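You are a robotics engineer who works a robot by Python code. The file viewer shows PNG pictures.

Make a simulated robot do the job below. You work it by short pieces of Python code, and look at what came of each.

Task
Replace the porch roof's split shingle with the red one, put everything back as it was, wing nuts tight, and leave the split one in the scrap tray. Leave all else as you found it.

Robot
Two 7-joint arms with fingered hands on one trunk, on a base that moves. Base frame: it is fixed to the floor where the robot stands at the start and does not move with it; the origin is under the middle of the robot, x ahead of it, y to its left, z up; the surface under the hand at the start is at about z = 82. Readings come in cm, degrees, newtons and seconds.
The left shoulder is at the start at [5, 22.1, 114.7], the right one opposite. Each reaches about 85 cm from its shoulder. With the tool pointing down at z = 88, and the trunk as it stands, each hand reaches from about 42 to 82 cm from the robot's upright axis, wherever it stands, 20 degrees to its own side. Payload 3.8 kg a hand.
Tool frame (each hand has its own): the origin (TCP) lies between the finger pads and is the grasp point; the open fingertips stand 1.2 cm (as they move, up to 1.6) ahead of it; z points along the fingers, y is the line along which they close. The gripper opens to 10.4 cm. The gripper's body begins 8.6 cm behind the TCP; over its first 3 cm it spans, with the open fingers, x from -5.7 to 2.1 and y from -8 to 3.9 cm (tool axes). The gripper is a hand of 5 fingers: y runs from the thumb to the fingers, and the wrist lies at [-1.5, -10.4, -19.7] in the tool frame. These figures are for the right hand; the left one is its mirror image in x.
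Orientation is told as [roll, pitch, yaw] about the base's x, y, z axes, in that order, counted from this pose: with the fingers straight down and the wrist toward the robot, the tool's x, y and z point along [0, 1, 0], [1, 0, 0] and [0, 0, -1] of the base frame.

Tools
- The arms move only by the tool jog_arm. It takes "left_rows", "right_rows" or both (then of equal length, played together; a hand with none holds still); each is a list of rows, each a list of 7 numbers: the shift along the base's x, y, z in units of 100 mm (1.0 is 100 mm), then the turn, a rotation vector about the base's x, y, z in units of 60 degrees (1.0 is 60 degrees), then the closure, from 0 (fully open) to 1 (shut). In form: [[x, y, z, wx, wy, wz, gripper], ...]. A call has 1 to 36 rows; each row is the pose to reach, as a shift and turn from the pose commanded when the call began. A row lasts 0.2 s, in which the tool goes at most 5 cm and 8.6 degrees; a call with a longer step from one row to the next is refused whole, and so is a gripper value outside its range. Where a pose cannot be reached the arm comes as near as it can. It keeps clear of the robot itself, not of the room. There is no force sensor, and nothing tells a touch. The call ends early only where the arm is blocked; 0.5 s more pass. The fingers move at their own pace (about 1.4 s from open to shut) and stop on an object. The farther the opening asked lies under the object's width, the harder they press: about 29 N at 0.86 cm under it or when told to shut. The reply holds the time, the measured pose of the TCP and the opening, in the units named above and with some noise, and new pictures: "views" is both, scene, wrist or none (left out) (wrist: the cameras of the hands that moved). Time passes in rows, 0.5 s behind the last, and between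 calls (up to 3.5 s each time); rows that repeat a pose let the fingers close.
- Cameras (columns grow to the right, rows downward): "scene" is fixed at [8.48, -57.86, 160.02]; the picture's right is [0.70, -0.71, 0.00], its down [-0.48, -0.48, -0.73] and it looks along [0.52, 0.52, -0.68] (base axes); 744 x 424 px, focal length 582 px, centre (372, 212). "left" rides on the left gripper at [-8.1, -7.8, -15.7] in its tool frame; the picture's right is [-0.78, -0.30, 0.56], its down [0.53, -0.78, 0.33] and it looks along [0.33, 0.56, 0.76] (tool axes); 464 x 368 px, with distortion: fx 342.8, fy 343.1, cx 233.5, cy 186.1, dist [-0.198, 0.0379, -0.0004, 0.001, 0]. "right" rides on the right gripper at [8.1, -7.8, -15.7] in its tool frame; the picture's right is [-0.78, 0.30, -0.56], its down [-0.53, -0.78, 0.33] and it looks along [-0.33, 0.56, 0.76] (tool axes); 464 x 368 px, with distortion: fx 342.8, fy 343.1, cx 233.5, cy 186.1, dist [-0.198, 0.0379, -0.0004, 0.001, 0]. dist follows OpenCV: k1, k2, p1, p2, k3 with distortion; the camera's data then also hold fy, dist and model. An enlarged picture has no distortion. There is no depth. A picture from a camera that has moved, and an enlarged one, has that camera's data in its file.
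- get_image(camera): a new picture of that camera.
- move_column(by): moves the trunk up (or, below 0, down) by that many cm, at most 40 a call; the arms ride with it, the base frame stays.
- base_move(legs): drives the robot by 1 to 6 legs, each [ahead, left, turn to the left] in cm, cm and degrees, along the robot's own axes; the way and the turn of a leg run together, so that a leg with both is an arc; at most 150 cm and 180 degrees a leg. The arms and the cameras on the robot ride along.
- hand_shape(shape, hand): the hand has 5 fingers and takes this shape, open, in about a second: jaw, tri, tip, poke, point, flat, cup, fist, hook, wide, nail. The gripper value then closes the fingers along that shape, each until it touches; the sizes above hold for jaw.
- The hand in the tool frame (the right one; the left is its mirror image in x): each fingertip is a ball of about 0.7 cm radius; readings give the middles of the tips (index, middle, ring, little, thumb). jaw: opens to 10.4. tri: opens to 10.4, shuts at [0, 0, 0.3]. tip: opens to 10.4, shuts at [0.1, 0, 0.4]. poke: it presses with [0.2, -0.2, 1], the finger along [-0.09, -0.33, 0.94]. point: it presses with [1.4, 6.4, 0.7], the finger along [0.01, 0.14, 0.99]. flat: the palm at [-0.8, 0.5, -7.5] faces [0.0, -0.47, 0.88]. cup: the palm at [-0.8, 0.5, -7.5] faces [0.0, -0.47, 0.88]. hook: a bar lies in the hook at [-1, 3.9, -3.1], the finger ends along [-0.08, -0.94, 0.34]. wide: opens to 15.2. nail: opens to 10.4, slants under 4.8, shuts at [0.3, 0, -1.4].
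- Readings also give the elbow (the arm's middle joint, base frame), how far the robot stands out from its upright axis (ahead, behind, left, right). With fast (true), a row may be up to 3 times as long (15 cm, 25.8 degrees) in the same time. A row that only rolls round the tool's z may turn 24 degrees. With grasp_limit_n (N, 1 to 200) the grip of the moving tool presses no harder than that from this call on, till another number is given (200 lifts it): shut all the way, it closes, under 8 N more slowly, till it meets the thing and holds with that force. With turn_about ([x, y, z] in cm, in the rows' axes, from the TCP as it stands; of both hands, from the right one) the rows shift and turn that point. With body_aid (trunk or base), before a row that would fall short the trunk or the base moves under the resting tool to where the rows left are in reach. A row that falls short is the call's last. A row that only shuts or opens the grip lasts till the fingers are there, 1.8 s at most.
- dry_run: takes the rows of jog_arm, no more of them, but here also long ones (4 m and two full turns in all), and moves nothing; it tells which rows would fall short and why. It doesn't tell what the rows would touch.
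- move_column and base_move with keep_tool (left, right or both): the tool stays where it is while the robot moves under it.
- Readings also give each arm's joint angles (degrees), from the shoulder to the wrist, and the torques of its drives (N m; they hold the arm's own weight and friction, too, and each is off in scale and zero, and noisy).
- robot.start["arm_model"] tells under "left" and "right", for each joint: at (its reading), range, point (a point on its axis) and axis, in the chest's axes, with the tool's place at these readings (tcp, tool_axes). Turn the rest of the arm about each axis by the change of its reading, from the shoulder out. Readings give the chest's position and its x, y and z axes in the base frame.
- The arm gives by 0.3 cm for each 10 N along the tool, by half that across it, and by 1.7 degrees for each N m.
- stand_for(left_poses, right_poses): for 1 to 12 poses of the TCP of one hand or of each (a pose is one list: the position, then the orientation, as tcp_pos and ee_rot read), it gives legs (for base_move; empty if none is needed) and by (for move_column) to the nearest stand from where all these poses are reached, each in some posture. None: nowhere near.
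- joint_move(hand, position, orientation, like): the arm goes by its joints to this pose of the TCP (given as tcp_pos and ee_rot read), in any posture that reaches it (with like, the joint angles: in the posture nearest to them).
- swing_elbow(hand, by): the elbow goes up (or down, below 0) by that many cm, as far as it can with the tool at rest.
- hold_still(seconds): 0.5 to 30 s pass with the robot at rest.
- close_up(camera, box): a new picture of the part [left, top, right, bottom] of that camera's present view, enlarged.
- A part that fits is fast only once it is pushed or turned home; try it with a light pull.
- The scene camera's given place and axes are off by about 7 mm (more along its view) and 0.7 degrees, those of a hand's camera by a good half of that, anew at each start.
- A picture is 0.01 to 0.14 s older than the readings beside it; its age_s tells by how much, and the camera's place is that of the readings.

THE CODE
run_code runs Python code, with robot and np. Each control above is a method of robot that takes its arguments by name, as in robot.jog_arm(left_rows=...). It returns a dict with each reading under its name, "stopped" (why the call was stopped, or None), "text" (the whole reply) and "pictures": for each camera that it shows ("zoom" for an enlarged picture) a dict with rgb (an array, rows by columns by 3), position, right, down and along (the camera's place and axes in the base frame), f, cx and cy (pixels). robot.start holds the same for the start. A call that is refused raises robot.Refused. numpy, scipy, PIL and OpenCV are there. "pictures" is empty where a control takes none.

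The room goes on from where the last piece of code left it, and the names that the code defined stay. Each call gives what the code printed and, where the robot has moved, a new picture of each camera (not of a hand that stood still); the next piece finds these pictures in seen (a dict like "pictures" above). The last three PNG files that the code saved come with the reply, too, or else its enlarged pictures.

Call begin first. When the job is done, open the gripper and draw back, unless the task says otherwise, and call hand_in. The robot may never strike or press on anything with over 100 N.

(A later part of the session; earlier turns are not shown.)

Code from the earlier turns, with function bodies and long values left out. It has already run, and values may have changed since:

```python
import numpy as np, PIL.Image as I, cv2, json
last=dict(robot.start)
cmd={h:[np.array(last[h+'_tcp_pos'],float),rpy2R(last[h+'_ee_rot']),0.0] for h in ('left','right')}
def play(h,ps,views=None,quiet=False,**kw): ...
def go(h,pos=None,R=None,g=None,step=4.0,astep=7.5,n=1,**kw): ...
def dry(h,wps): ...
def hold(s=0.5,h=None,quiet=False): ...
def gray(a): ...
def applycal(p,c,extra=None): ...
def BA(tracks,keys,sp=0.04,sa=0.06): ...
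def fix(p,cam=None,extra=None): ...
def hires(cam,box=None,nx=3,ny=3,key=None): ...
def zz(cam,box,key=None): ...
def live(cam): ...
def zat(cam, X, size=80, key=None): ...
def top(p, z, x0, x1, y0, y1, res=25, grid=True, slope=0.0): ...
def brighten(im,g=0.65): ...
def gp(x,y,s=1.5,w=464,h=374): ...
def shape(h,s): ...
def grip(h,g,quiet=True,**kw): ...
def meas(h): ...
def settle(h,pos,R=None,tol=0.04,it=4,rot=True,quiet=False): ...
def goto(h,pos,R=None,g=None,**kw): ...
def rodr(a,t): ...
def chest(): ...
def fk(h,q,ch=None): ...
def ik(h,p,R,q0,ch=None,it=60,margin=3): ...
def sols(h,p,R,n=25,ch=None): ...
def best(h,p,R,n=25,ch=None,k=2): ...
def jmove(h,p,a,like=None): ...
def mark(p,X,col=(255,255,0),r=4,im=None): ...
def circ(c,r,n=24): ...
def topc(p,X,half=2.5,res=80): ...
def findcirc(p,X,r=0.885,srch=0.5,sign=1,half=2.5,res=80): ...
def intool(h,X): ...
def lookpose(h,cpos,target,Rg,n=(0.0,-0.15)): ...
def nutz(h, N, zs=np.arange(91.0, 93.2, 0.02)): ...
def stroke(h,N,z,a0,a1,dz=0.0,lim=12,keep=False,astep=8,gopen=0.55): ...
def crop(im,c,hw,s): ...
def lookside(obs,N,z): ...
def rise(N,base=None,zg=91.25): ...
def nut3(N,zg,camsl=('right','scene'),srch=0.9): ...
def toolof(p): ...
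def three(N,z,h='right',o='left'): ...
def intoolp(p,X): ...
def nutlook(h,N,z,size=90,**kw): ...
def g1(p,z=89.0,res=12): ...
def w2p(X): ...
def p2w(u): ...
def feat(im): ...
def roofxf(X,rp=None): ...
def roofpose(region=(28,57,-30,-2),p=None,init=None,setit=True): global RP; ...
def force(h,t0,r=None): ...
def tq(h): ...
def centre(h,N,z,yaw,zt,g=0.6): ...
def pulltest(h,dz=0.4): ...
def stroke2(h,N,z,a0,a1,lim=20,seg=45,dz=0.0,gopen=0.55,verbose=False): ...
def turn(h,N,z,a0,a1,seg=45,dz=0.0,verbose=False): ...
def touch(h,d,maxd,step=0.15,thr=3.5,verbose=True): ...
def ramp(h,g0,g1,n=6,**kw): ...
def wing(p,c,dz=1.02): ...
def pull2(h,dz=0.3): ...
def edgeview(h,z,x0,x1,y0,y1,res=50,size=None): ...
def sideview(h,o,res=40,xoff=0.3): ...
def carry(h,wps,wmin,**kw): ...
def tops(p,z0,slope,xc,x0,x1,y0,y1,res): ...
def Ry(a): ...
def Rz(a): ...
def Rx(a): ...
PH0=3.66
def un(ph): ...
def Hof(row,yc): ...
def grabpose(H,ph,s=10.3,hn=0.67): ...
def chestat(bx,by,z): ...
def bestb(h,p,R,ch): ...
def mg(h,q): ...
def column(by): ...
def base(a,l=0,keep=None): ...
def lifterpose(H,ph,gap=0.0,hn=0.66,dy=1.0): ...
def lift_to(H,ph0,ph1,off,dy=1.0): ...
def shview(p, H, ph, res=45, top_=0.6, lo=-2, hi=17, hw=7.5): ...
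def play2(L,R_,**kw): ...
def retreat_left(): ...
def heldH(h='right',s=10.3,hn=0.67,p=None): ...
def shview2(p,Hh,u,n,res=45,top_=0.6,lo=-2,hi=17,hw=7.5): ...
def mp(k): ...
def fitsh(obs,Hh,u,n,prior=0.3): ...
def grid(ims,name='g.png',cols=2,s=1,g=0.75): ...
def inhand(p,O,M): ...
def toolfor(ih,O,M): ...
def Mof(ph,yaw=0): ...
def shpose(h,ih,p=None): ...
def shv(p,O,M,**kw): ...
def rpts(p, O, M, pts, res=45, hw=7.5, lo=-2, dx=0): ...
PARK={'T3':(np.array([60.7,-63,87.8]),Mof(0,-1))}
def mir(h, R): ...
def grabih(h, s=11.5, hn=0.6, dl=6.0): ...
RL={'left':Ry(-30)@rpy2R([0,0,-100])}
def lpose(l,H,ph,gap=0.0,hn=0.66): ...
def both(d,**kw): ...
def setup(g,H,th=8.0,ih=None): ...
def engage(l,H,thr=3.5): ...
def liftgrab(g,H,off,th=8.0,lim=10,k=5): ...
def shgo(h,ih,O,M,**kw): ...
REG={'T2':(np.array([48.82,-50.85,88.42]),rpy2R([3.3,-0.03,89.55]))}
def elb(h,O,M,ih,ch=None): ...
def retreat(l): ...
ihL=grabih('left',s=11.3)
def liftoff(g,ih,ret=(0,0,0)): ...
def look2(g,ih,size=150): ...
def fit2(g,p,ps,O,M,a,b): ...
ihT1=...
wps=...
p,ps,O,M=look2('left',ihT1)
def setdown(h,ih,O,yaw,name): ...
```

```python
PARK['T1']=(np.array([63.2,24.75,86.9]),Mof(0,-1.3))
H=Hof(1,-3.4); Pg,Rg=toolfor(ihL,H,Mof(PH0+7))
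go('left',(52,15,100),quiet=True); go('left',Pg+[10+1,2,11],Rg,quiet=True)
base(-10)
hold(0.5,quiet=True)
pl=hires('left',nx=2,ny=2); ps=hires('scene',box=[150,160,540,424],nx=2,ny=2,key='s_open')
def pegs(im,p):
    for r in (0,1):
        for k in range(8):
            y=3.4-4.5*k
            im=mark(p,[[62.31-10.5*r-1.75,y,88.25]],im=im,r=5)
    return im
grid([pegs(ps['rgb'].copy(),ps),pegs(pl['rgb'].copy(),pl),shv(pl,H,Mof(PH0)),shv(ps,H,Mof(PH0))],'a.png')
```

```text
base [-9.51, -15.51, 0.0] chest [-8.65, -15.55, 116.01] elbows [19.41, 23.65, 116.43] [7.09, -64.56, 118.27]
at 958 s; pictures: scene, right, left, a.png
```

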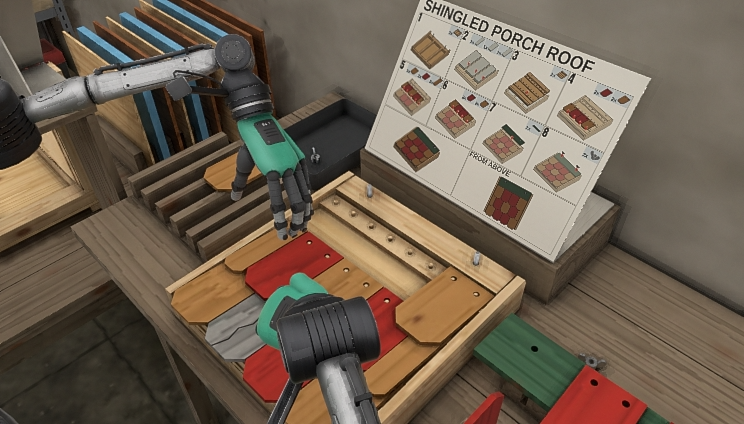

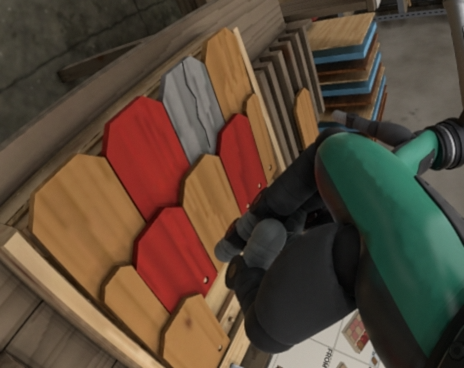

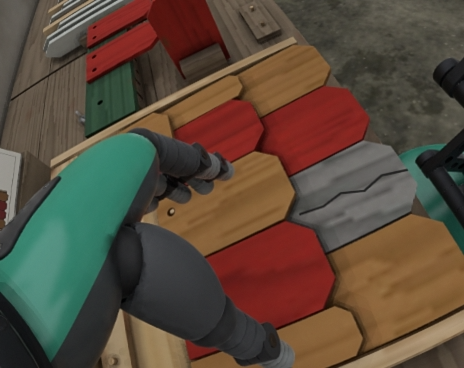

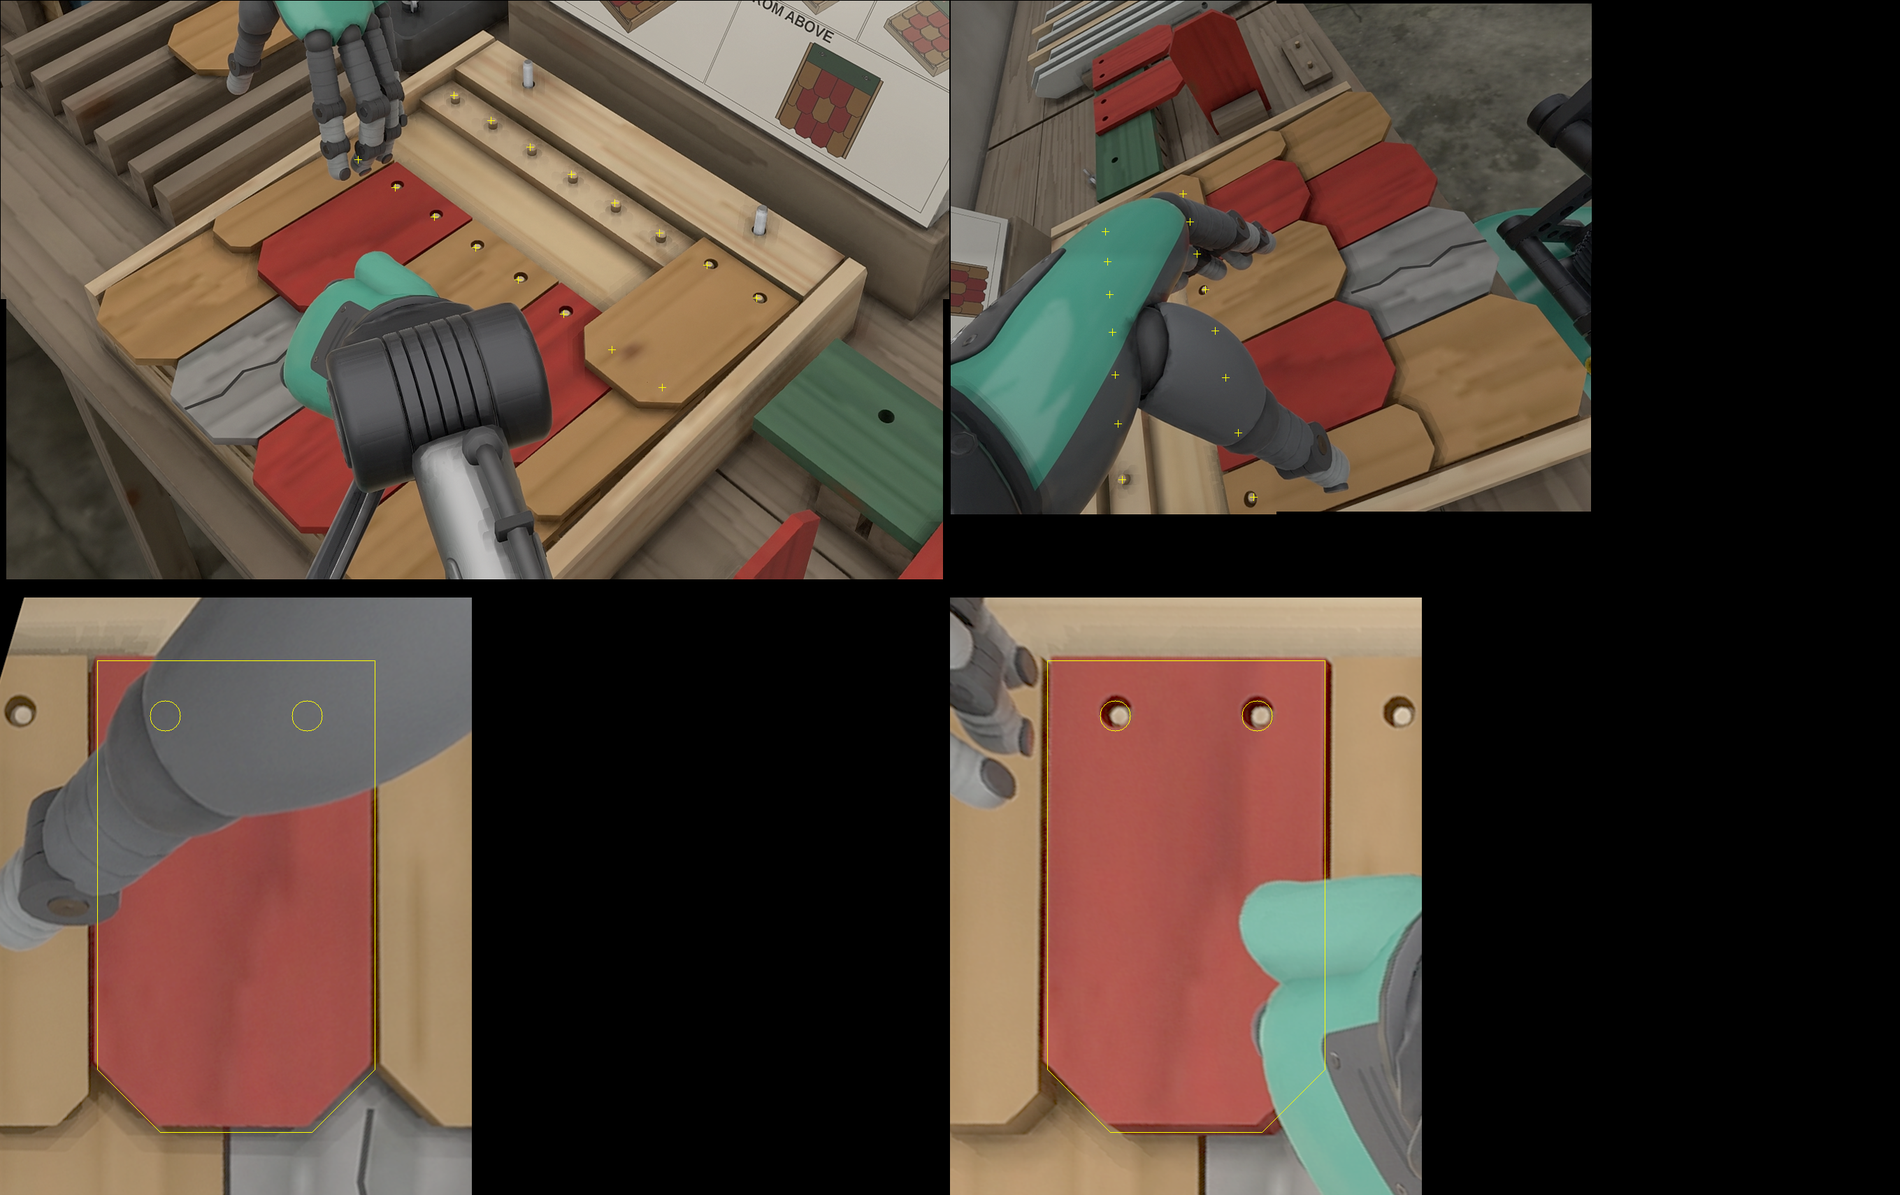

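```python
H=Hof(1,-3.35)+[0.1,0,0]
ihLm=grabih('left',s=11.4,hn=0.68); ihRm=grabih('right',s=11.4,hn=0.68)
go('right',lpose('right',H,PH0,2.0)+[0,-8,7],RL['right'],g=1.0,quiet=True)
im=setup('left',H,th=6.7,ih=ihLm)
pr=hires('right',nx=2,ny=2)
grid([im,pr['rgb']],'a.png')
```

```text
grabber F [-0.3  -0.81 -1.81] err [-0.22 -0.08  0.15] [19.25, 23.57, 112.19] [23.51, -47.08, 115.96]
by camera [-0.25  0.11  0.17]
at 964 s; pictures: scene, right, left, a.png
```

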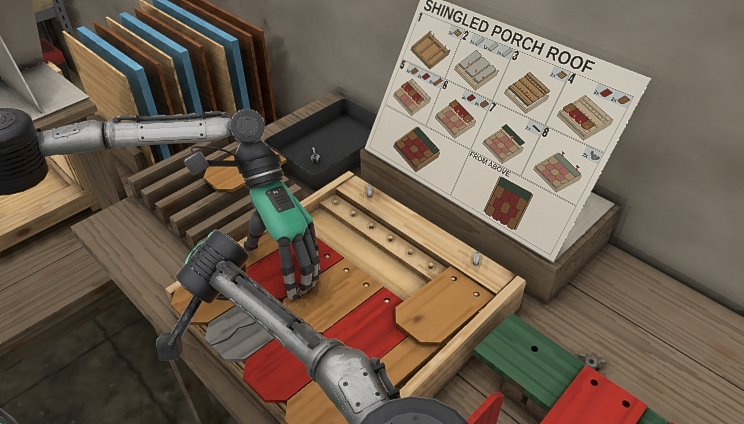

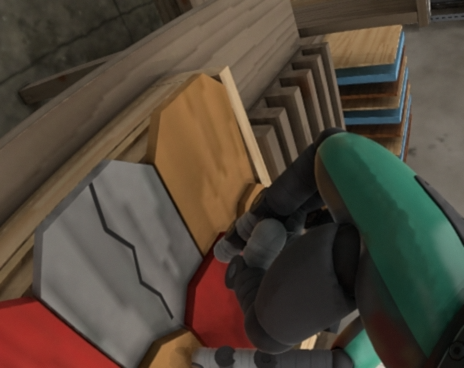

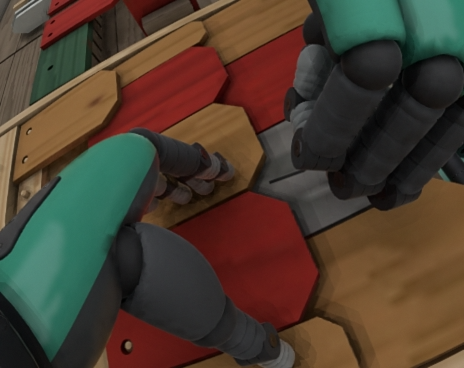

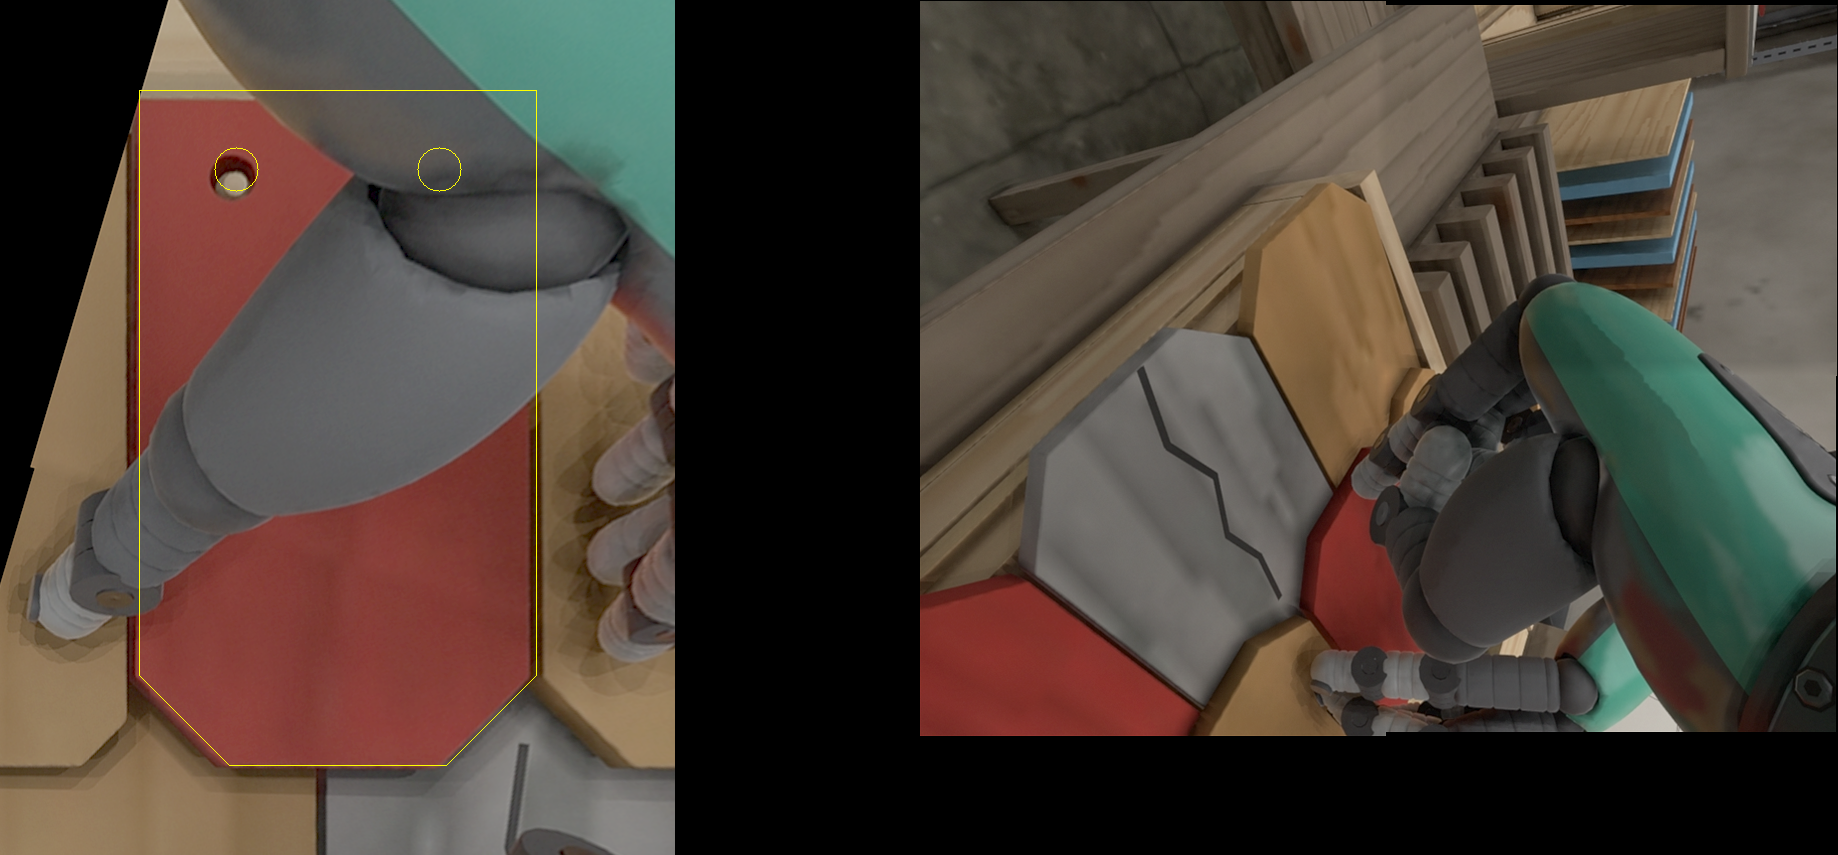

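```python
off=engage('right',H,thr=3.0)
p,im=liftgrab('left',H,off+[0.03,0,0],th=7.0)
pr=hires('right',nx=2,ny=2)
grid([im,pr['rgb']],'a.png',cols=2)
```

```text
floor True 0.05
tail True [0.65 0.   0.06] [0.29, -0.33, 0.12]
w 1.31 [[-0.7, 0.09, 0.39], [1.14, 4.28, 0.33], [2.73, 1.52, 0.03], [4.35, 4.34, -1.13], [0.18, -0.45, 0.25]] lifter tip [0.23, 0.06, 0.41]
at 984 s; pictures: scene, right, left, a.png
```

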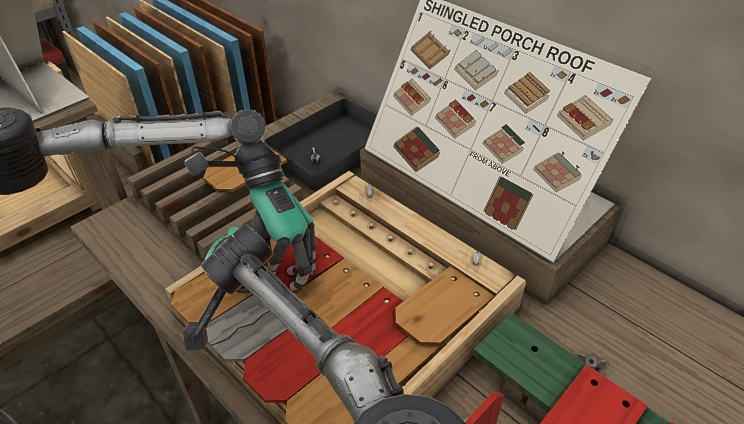

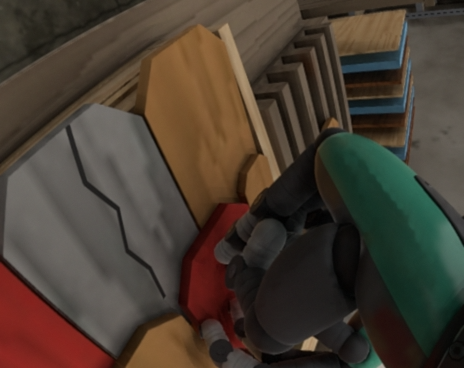

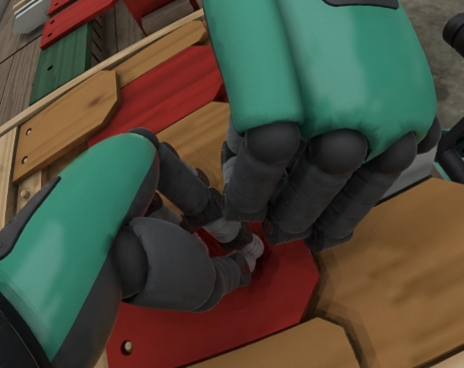

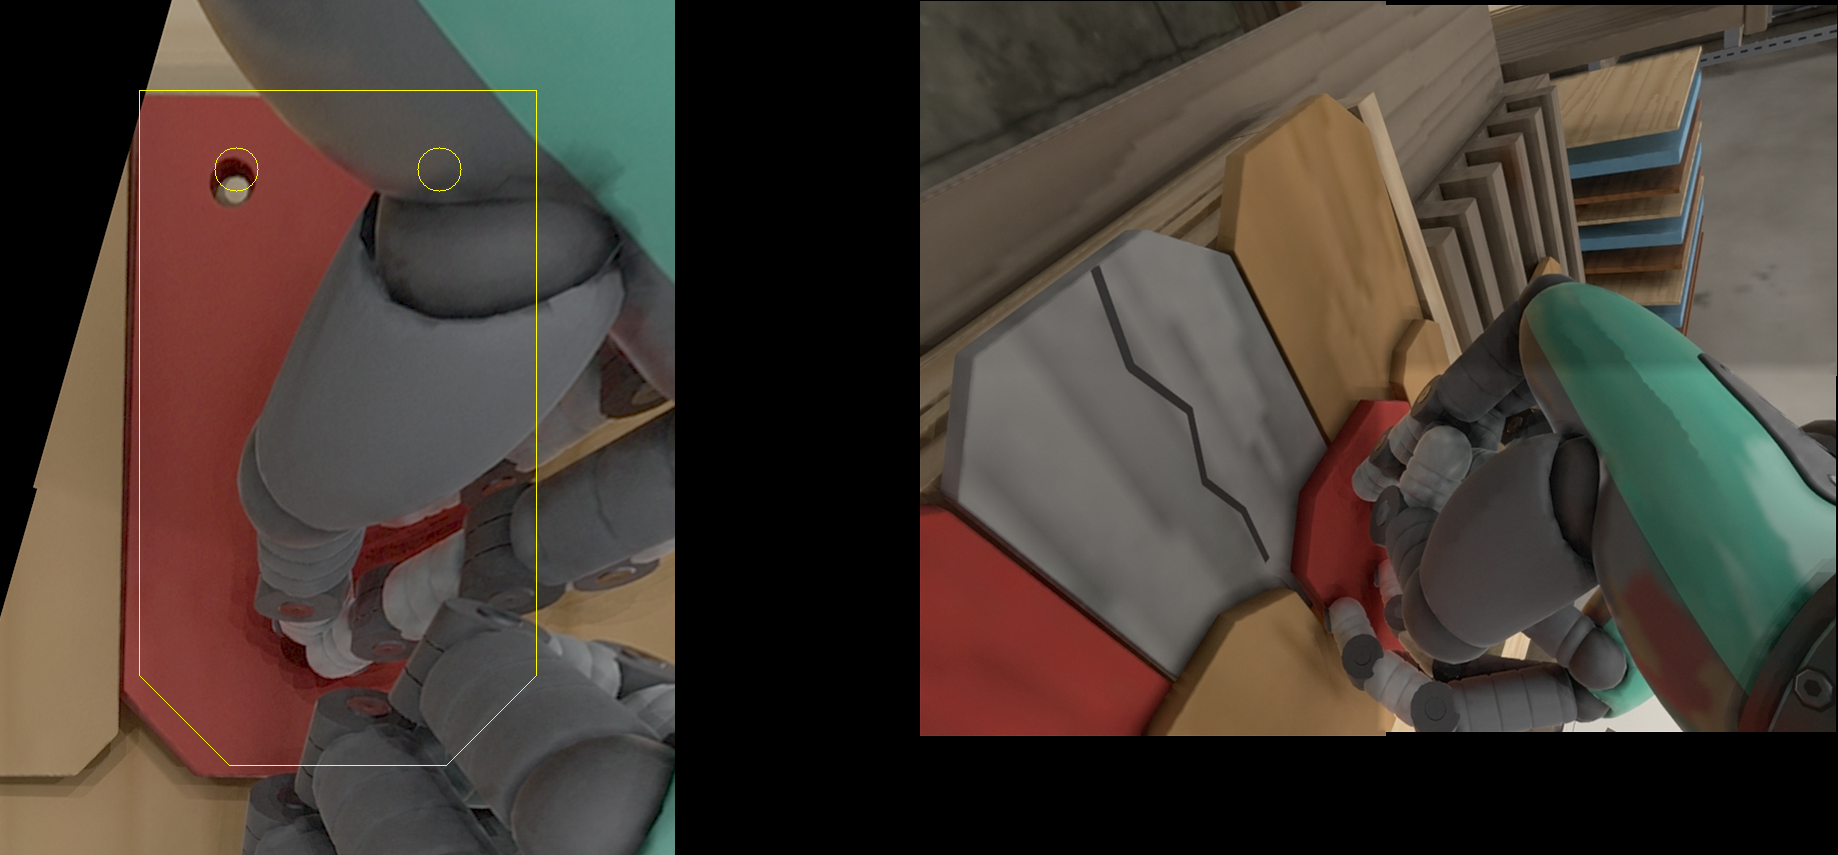

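```python
Pg=cmd['left'][0].copy()
go('left',Pg+[0,0,0.4],g=0.0,quiet=True,n=7); go('left',Pg+[0,0,0.0],quiet=True)
go('right',lpose('right',H,PH0,2.0)+[0,0,2.5],quiet=True)
off=engage('right',H,thr=3.5)
t_eng=tq('right')
ims=[]
def snap(g,ph):
    p=zz(g,[200,130,400,368] if g=='left' else [64,130,264,368]); return p
for a0,a1 in [(0,2.5),(2.5,5),(5,7)]:
    L=[(lpose('right',H,PH0+a)+off+[0.02*a,0,0],RL['right'],1.0) for a in np.linspace(a0,a1,3)[1:]]
    r=play('right',L,quiet=True,views='wrist'); print(a1,r['right_fingertips'][0],force('right',t_eng),r['time'])
    ims.append(cv2.resize(r['pictures']['right']['rgb'][150:368,100:340],None,fx=2.5,fy=2.5,interpolation=cv2.INTER_CUBIC))
p=hires('left',nx=2,ny=2)
grid(ims+[shv(p,H,Mof(PH0+7))],'a.png',cols=2)
```

```text
floor True 0.05
tail False [0.65 0.   0.06] [0.26, -0.59, -0.02]
2.5 [0.26, -0.59, -0.02] [1.43 1.21 0.23] 1007.1
5 [0.39, -0.61, 0.12] [ 1.28 -0.27  1.09] 1007.9
7 [0.22, -0.35, 0.22] [3.2  2.69 0.  ] 1008.8
at 1009 s; pictures: scene, right, left, a.png
```

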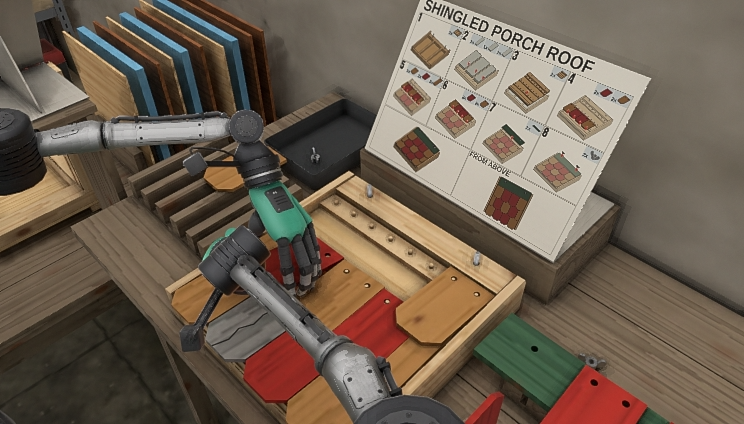

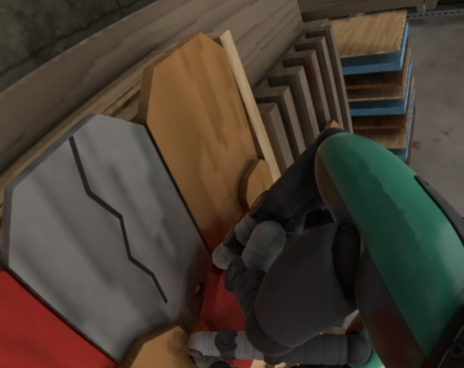

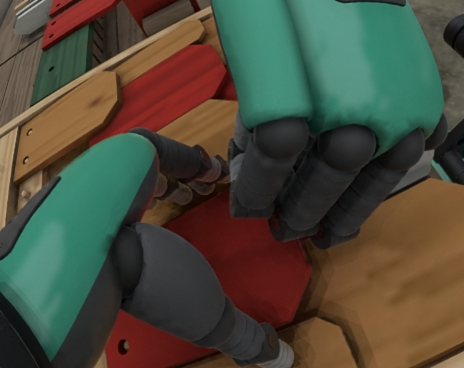

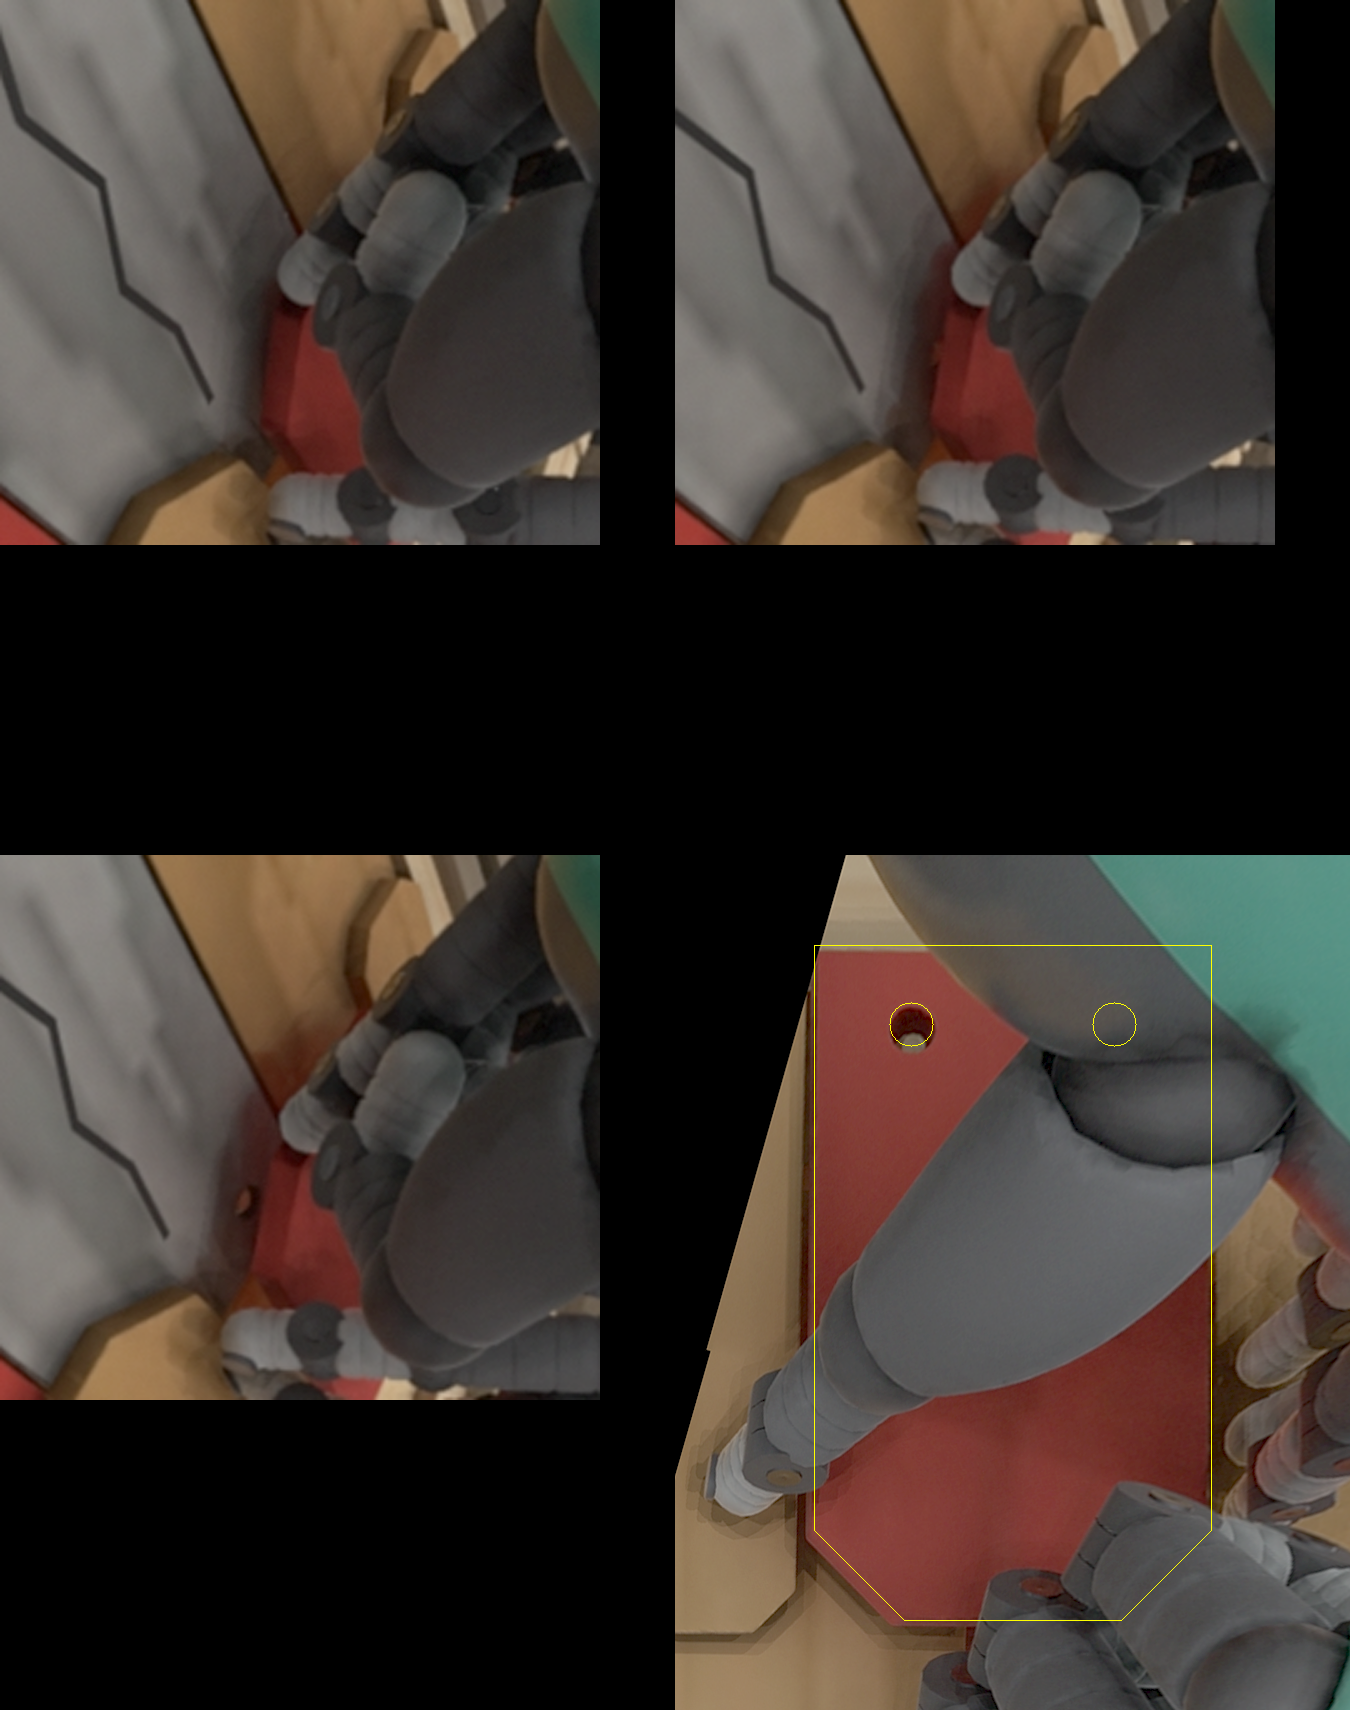

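```python
pL,RLh,_=cmd['left']; pR=cmd['right'][0]+[0.03,0,0.08]
r=both({'left':[(pL,RLh,1.0)]*8,'right':[(pR,RL['right'],1.0)]*8},grasp_limit_n=10)
print(r['left_grip_width'],r['left_fingertips'],r['right_fingertips'][0])
p=hires('left',nx=2,ny=2); pr=hires('right',nx=2,ny=2)
grid([shv(p,H,Mof(PH0+7)),pr['rgb']],'a.png',cols=2)
```

```text
9.2 [[-0.57, 4.94, 0.54], [1.1, 4.89, 0.4], [2.74, 4.76, -0.01], [4.28, 4.79, -1.39], [-0.13, -5.25, 0.42]] [0.2, 0.33, 0.46]
at 1012 s; pictures: scene, left, a.png
```

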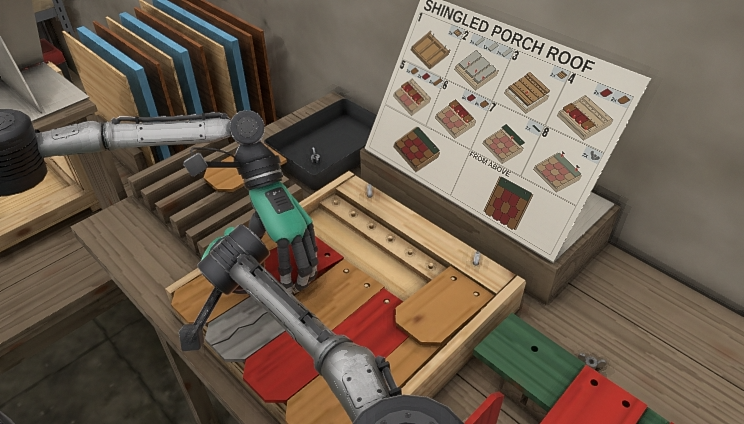

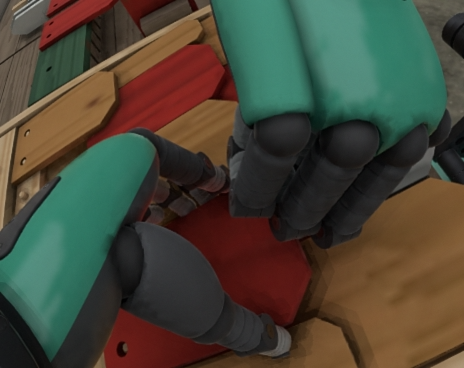

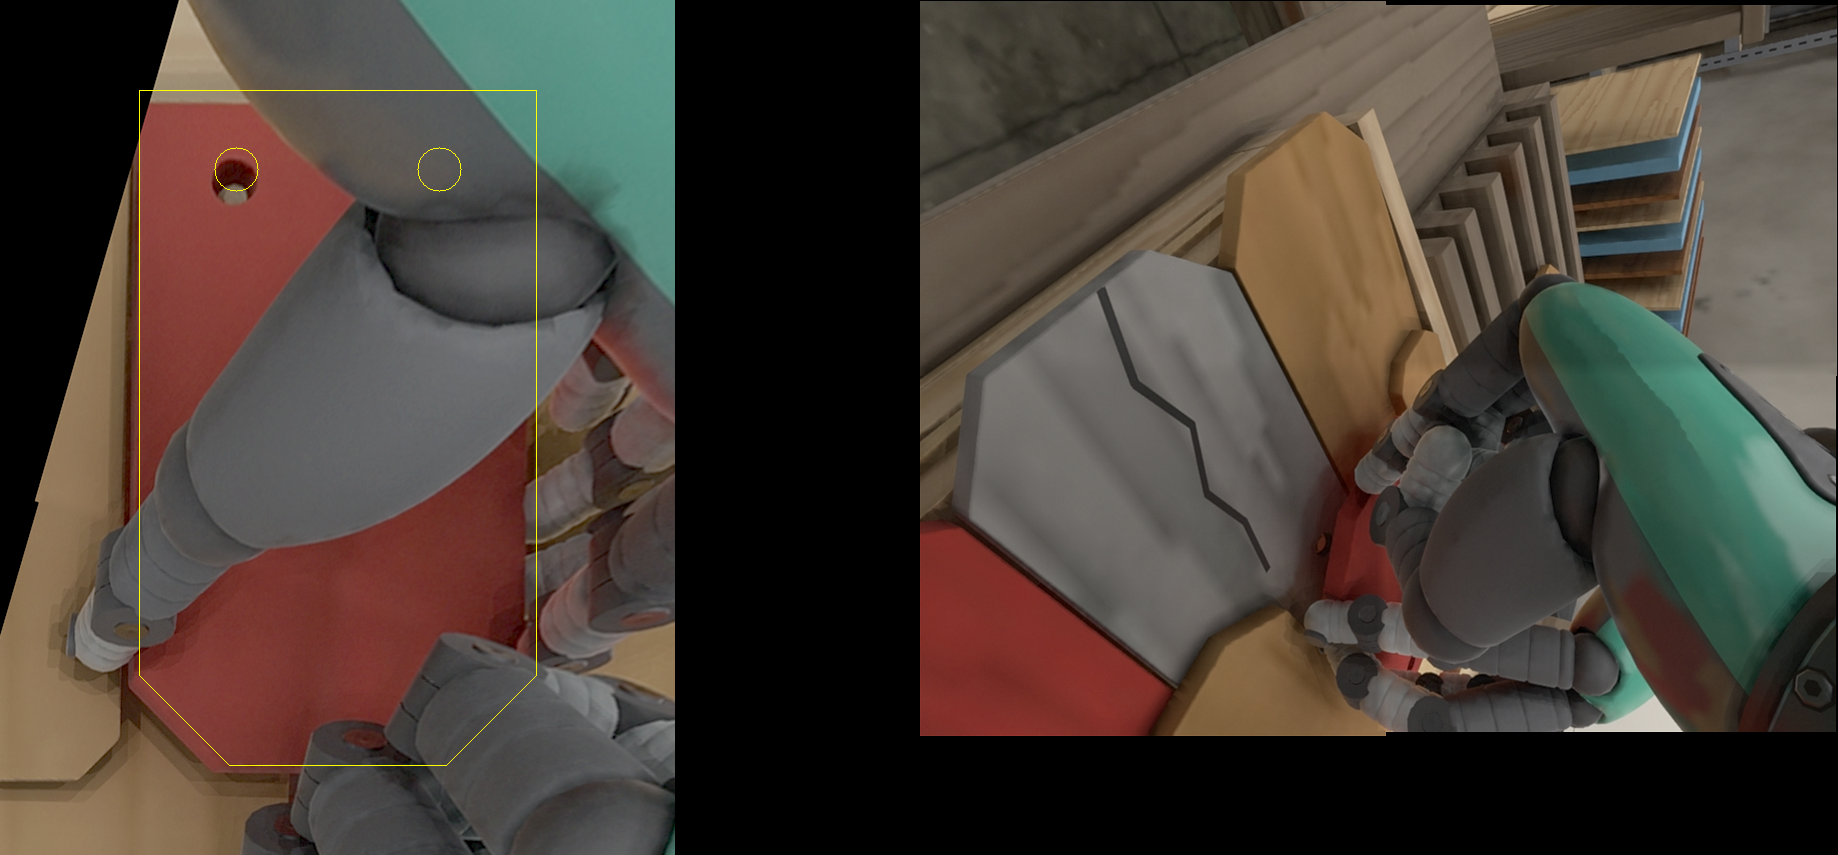

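```python
p,ps,O,M=liftoff('left',ihLm,(-1,-22,8))
```

```text
9.14 [[-0.65, 4.93, 0.54], [1.06, 4.66, 0.46], [2.74, 4.76, -0.01], [4.28, 4.79, -1.39], [-0.02, -5.14, 0.4]]
at 1019 s; pictures: scene, right, left, a.png
```

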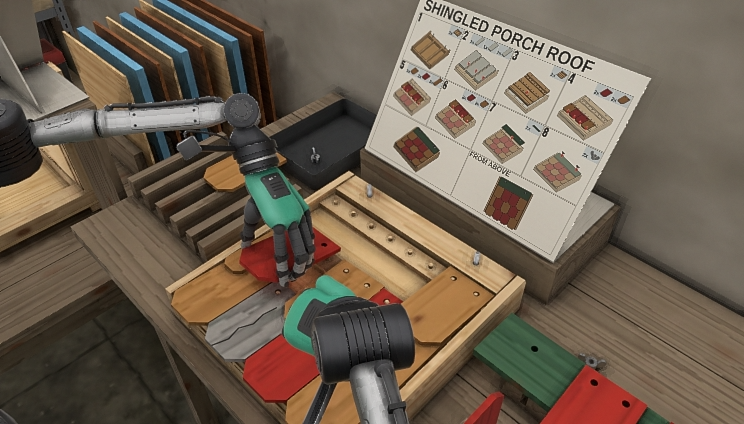

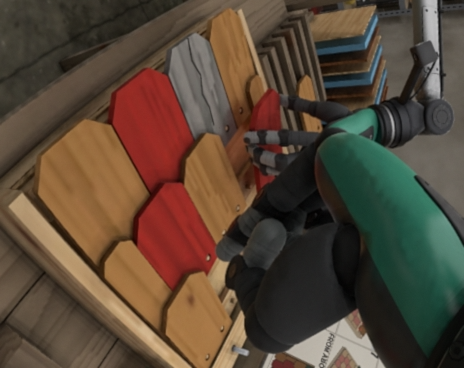

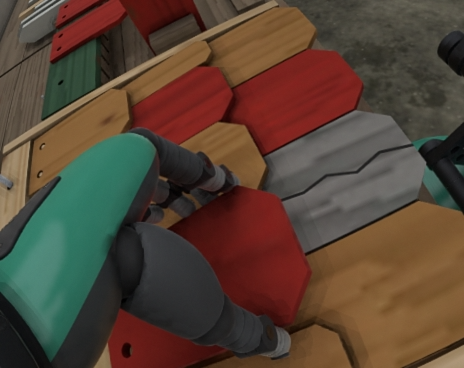

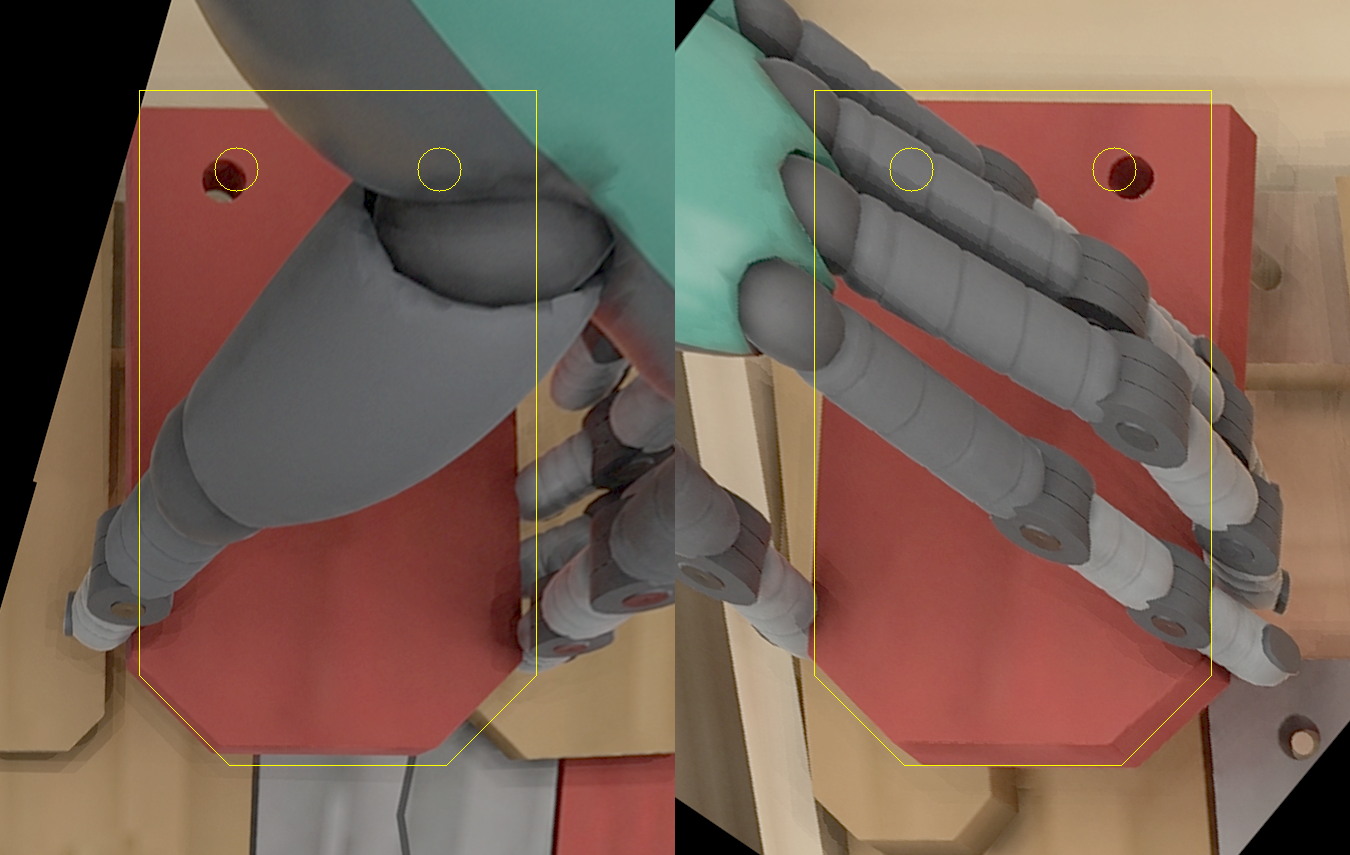

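```python
ihM2=fit2('left',p,ps,O,M,{'ol':(224,181),'tr':(434,745),'sr':(523,658)},{'hr':(1228,104),'or':(1131,176),'tl':(896,741),'tr':(1107,744),'sl':(808,654),'sr':(1198,655)})
wps=[toolfor(ihM2,np.array(O_,float),Mof(ph,-1)) for O_,ph in [((51.5,-3.3,93),12),((48,12,93.5),6),((47.0,24.95,92),3),((47.0,24.95,88.3),2)]]
print(dry('left',wps))
for w in wps:
    q,e=ik('left',w[0],w[1],last['left_joint angles']); print(np.round(fk('left',q)[2][3]))
ok=carry('left',wps,8.0,step=3); hold(0.5,quiet=True); print(last['left_elbow'])
p,ps,O,M=look2('left',ihM2); print(O)
grid([shv(p,O,M),shv(ps,O,M),p['rgb'],top(p,86.8,30,52,14,36,res=35)],'a.png')
```

```text
shift (to tail, right, up) [-0.43 -0.21 -0.23] turn (roll, pitch+ = tail down, yaw) [ 0.74 -3.06 -0.56] res [0.09 0.03 0.03 0.1  0.03 0.09 0.02 0.05 0.04]
O [51.55 -3.32 90.1 ] pitch 13.393220639694002 ih [11.88 -0.11  0.2 ]
every row is in reach
left fingertips at the last pose, as now bent (base frame): [[34.3, 20.1, 88.9], [36.0, 20.3, 89.0], [37.7, 20.1, 89.3], [39.4, 20.1, 90.5], [35.0, 30.2, 89.2]]
[ 19.  24. 115.]
[ 10.  32. 115.]
[  6.  34. 114.]
[  6.  34. 114.]
carried [35.11 24.87 89.43] [-4.8, 0.7, -90.3] 9.08
[5.55, 33.83, 113.4]
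[46.86 24.9  88.39]
at 1024 s; pictures: scene, left, a.png
```

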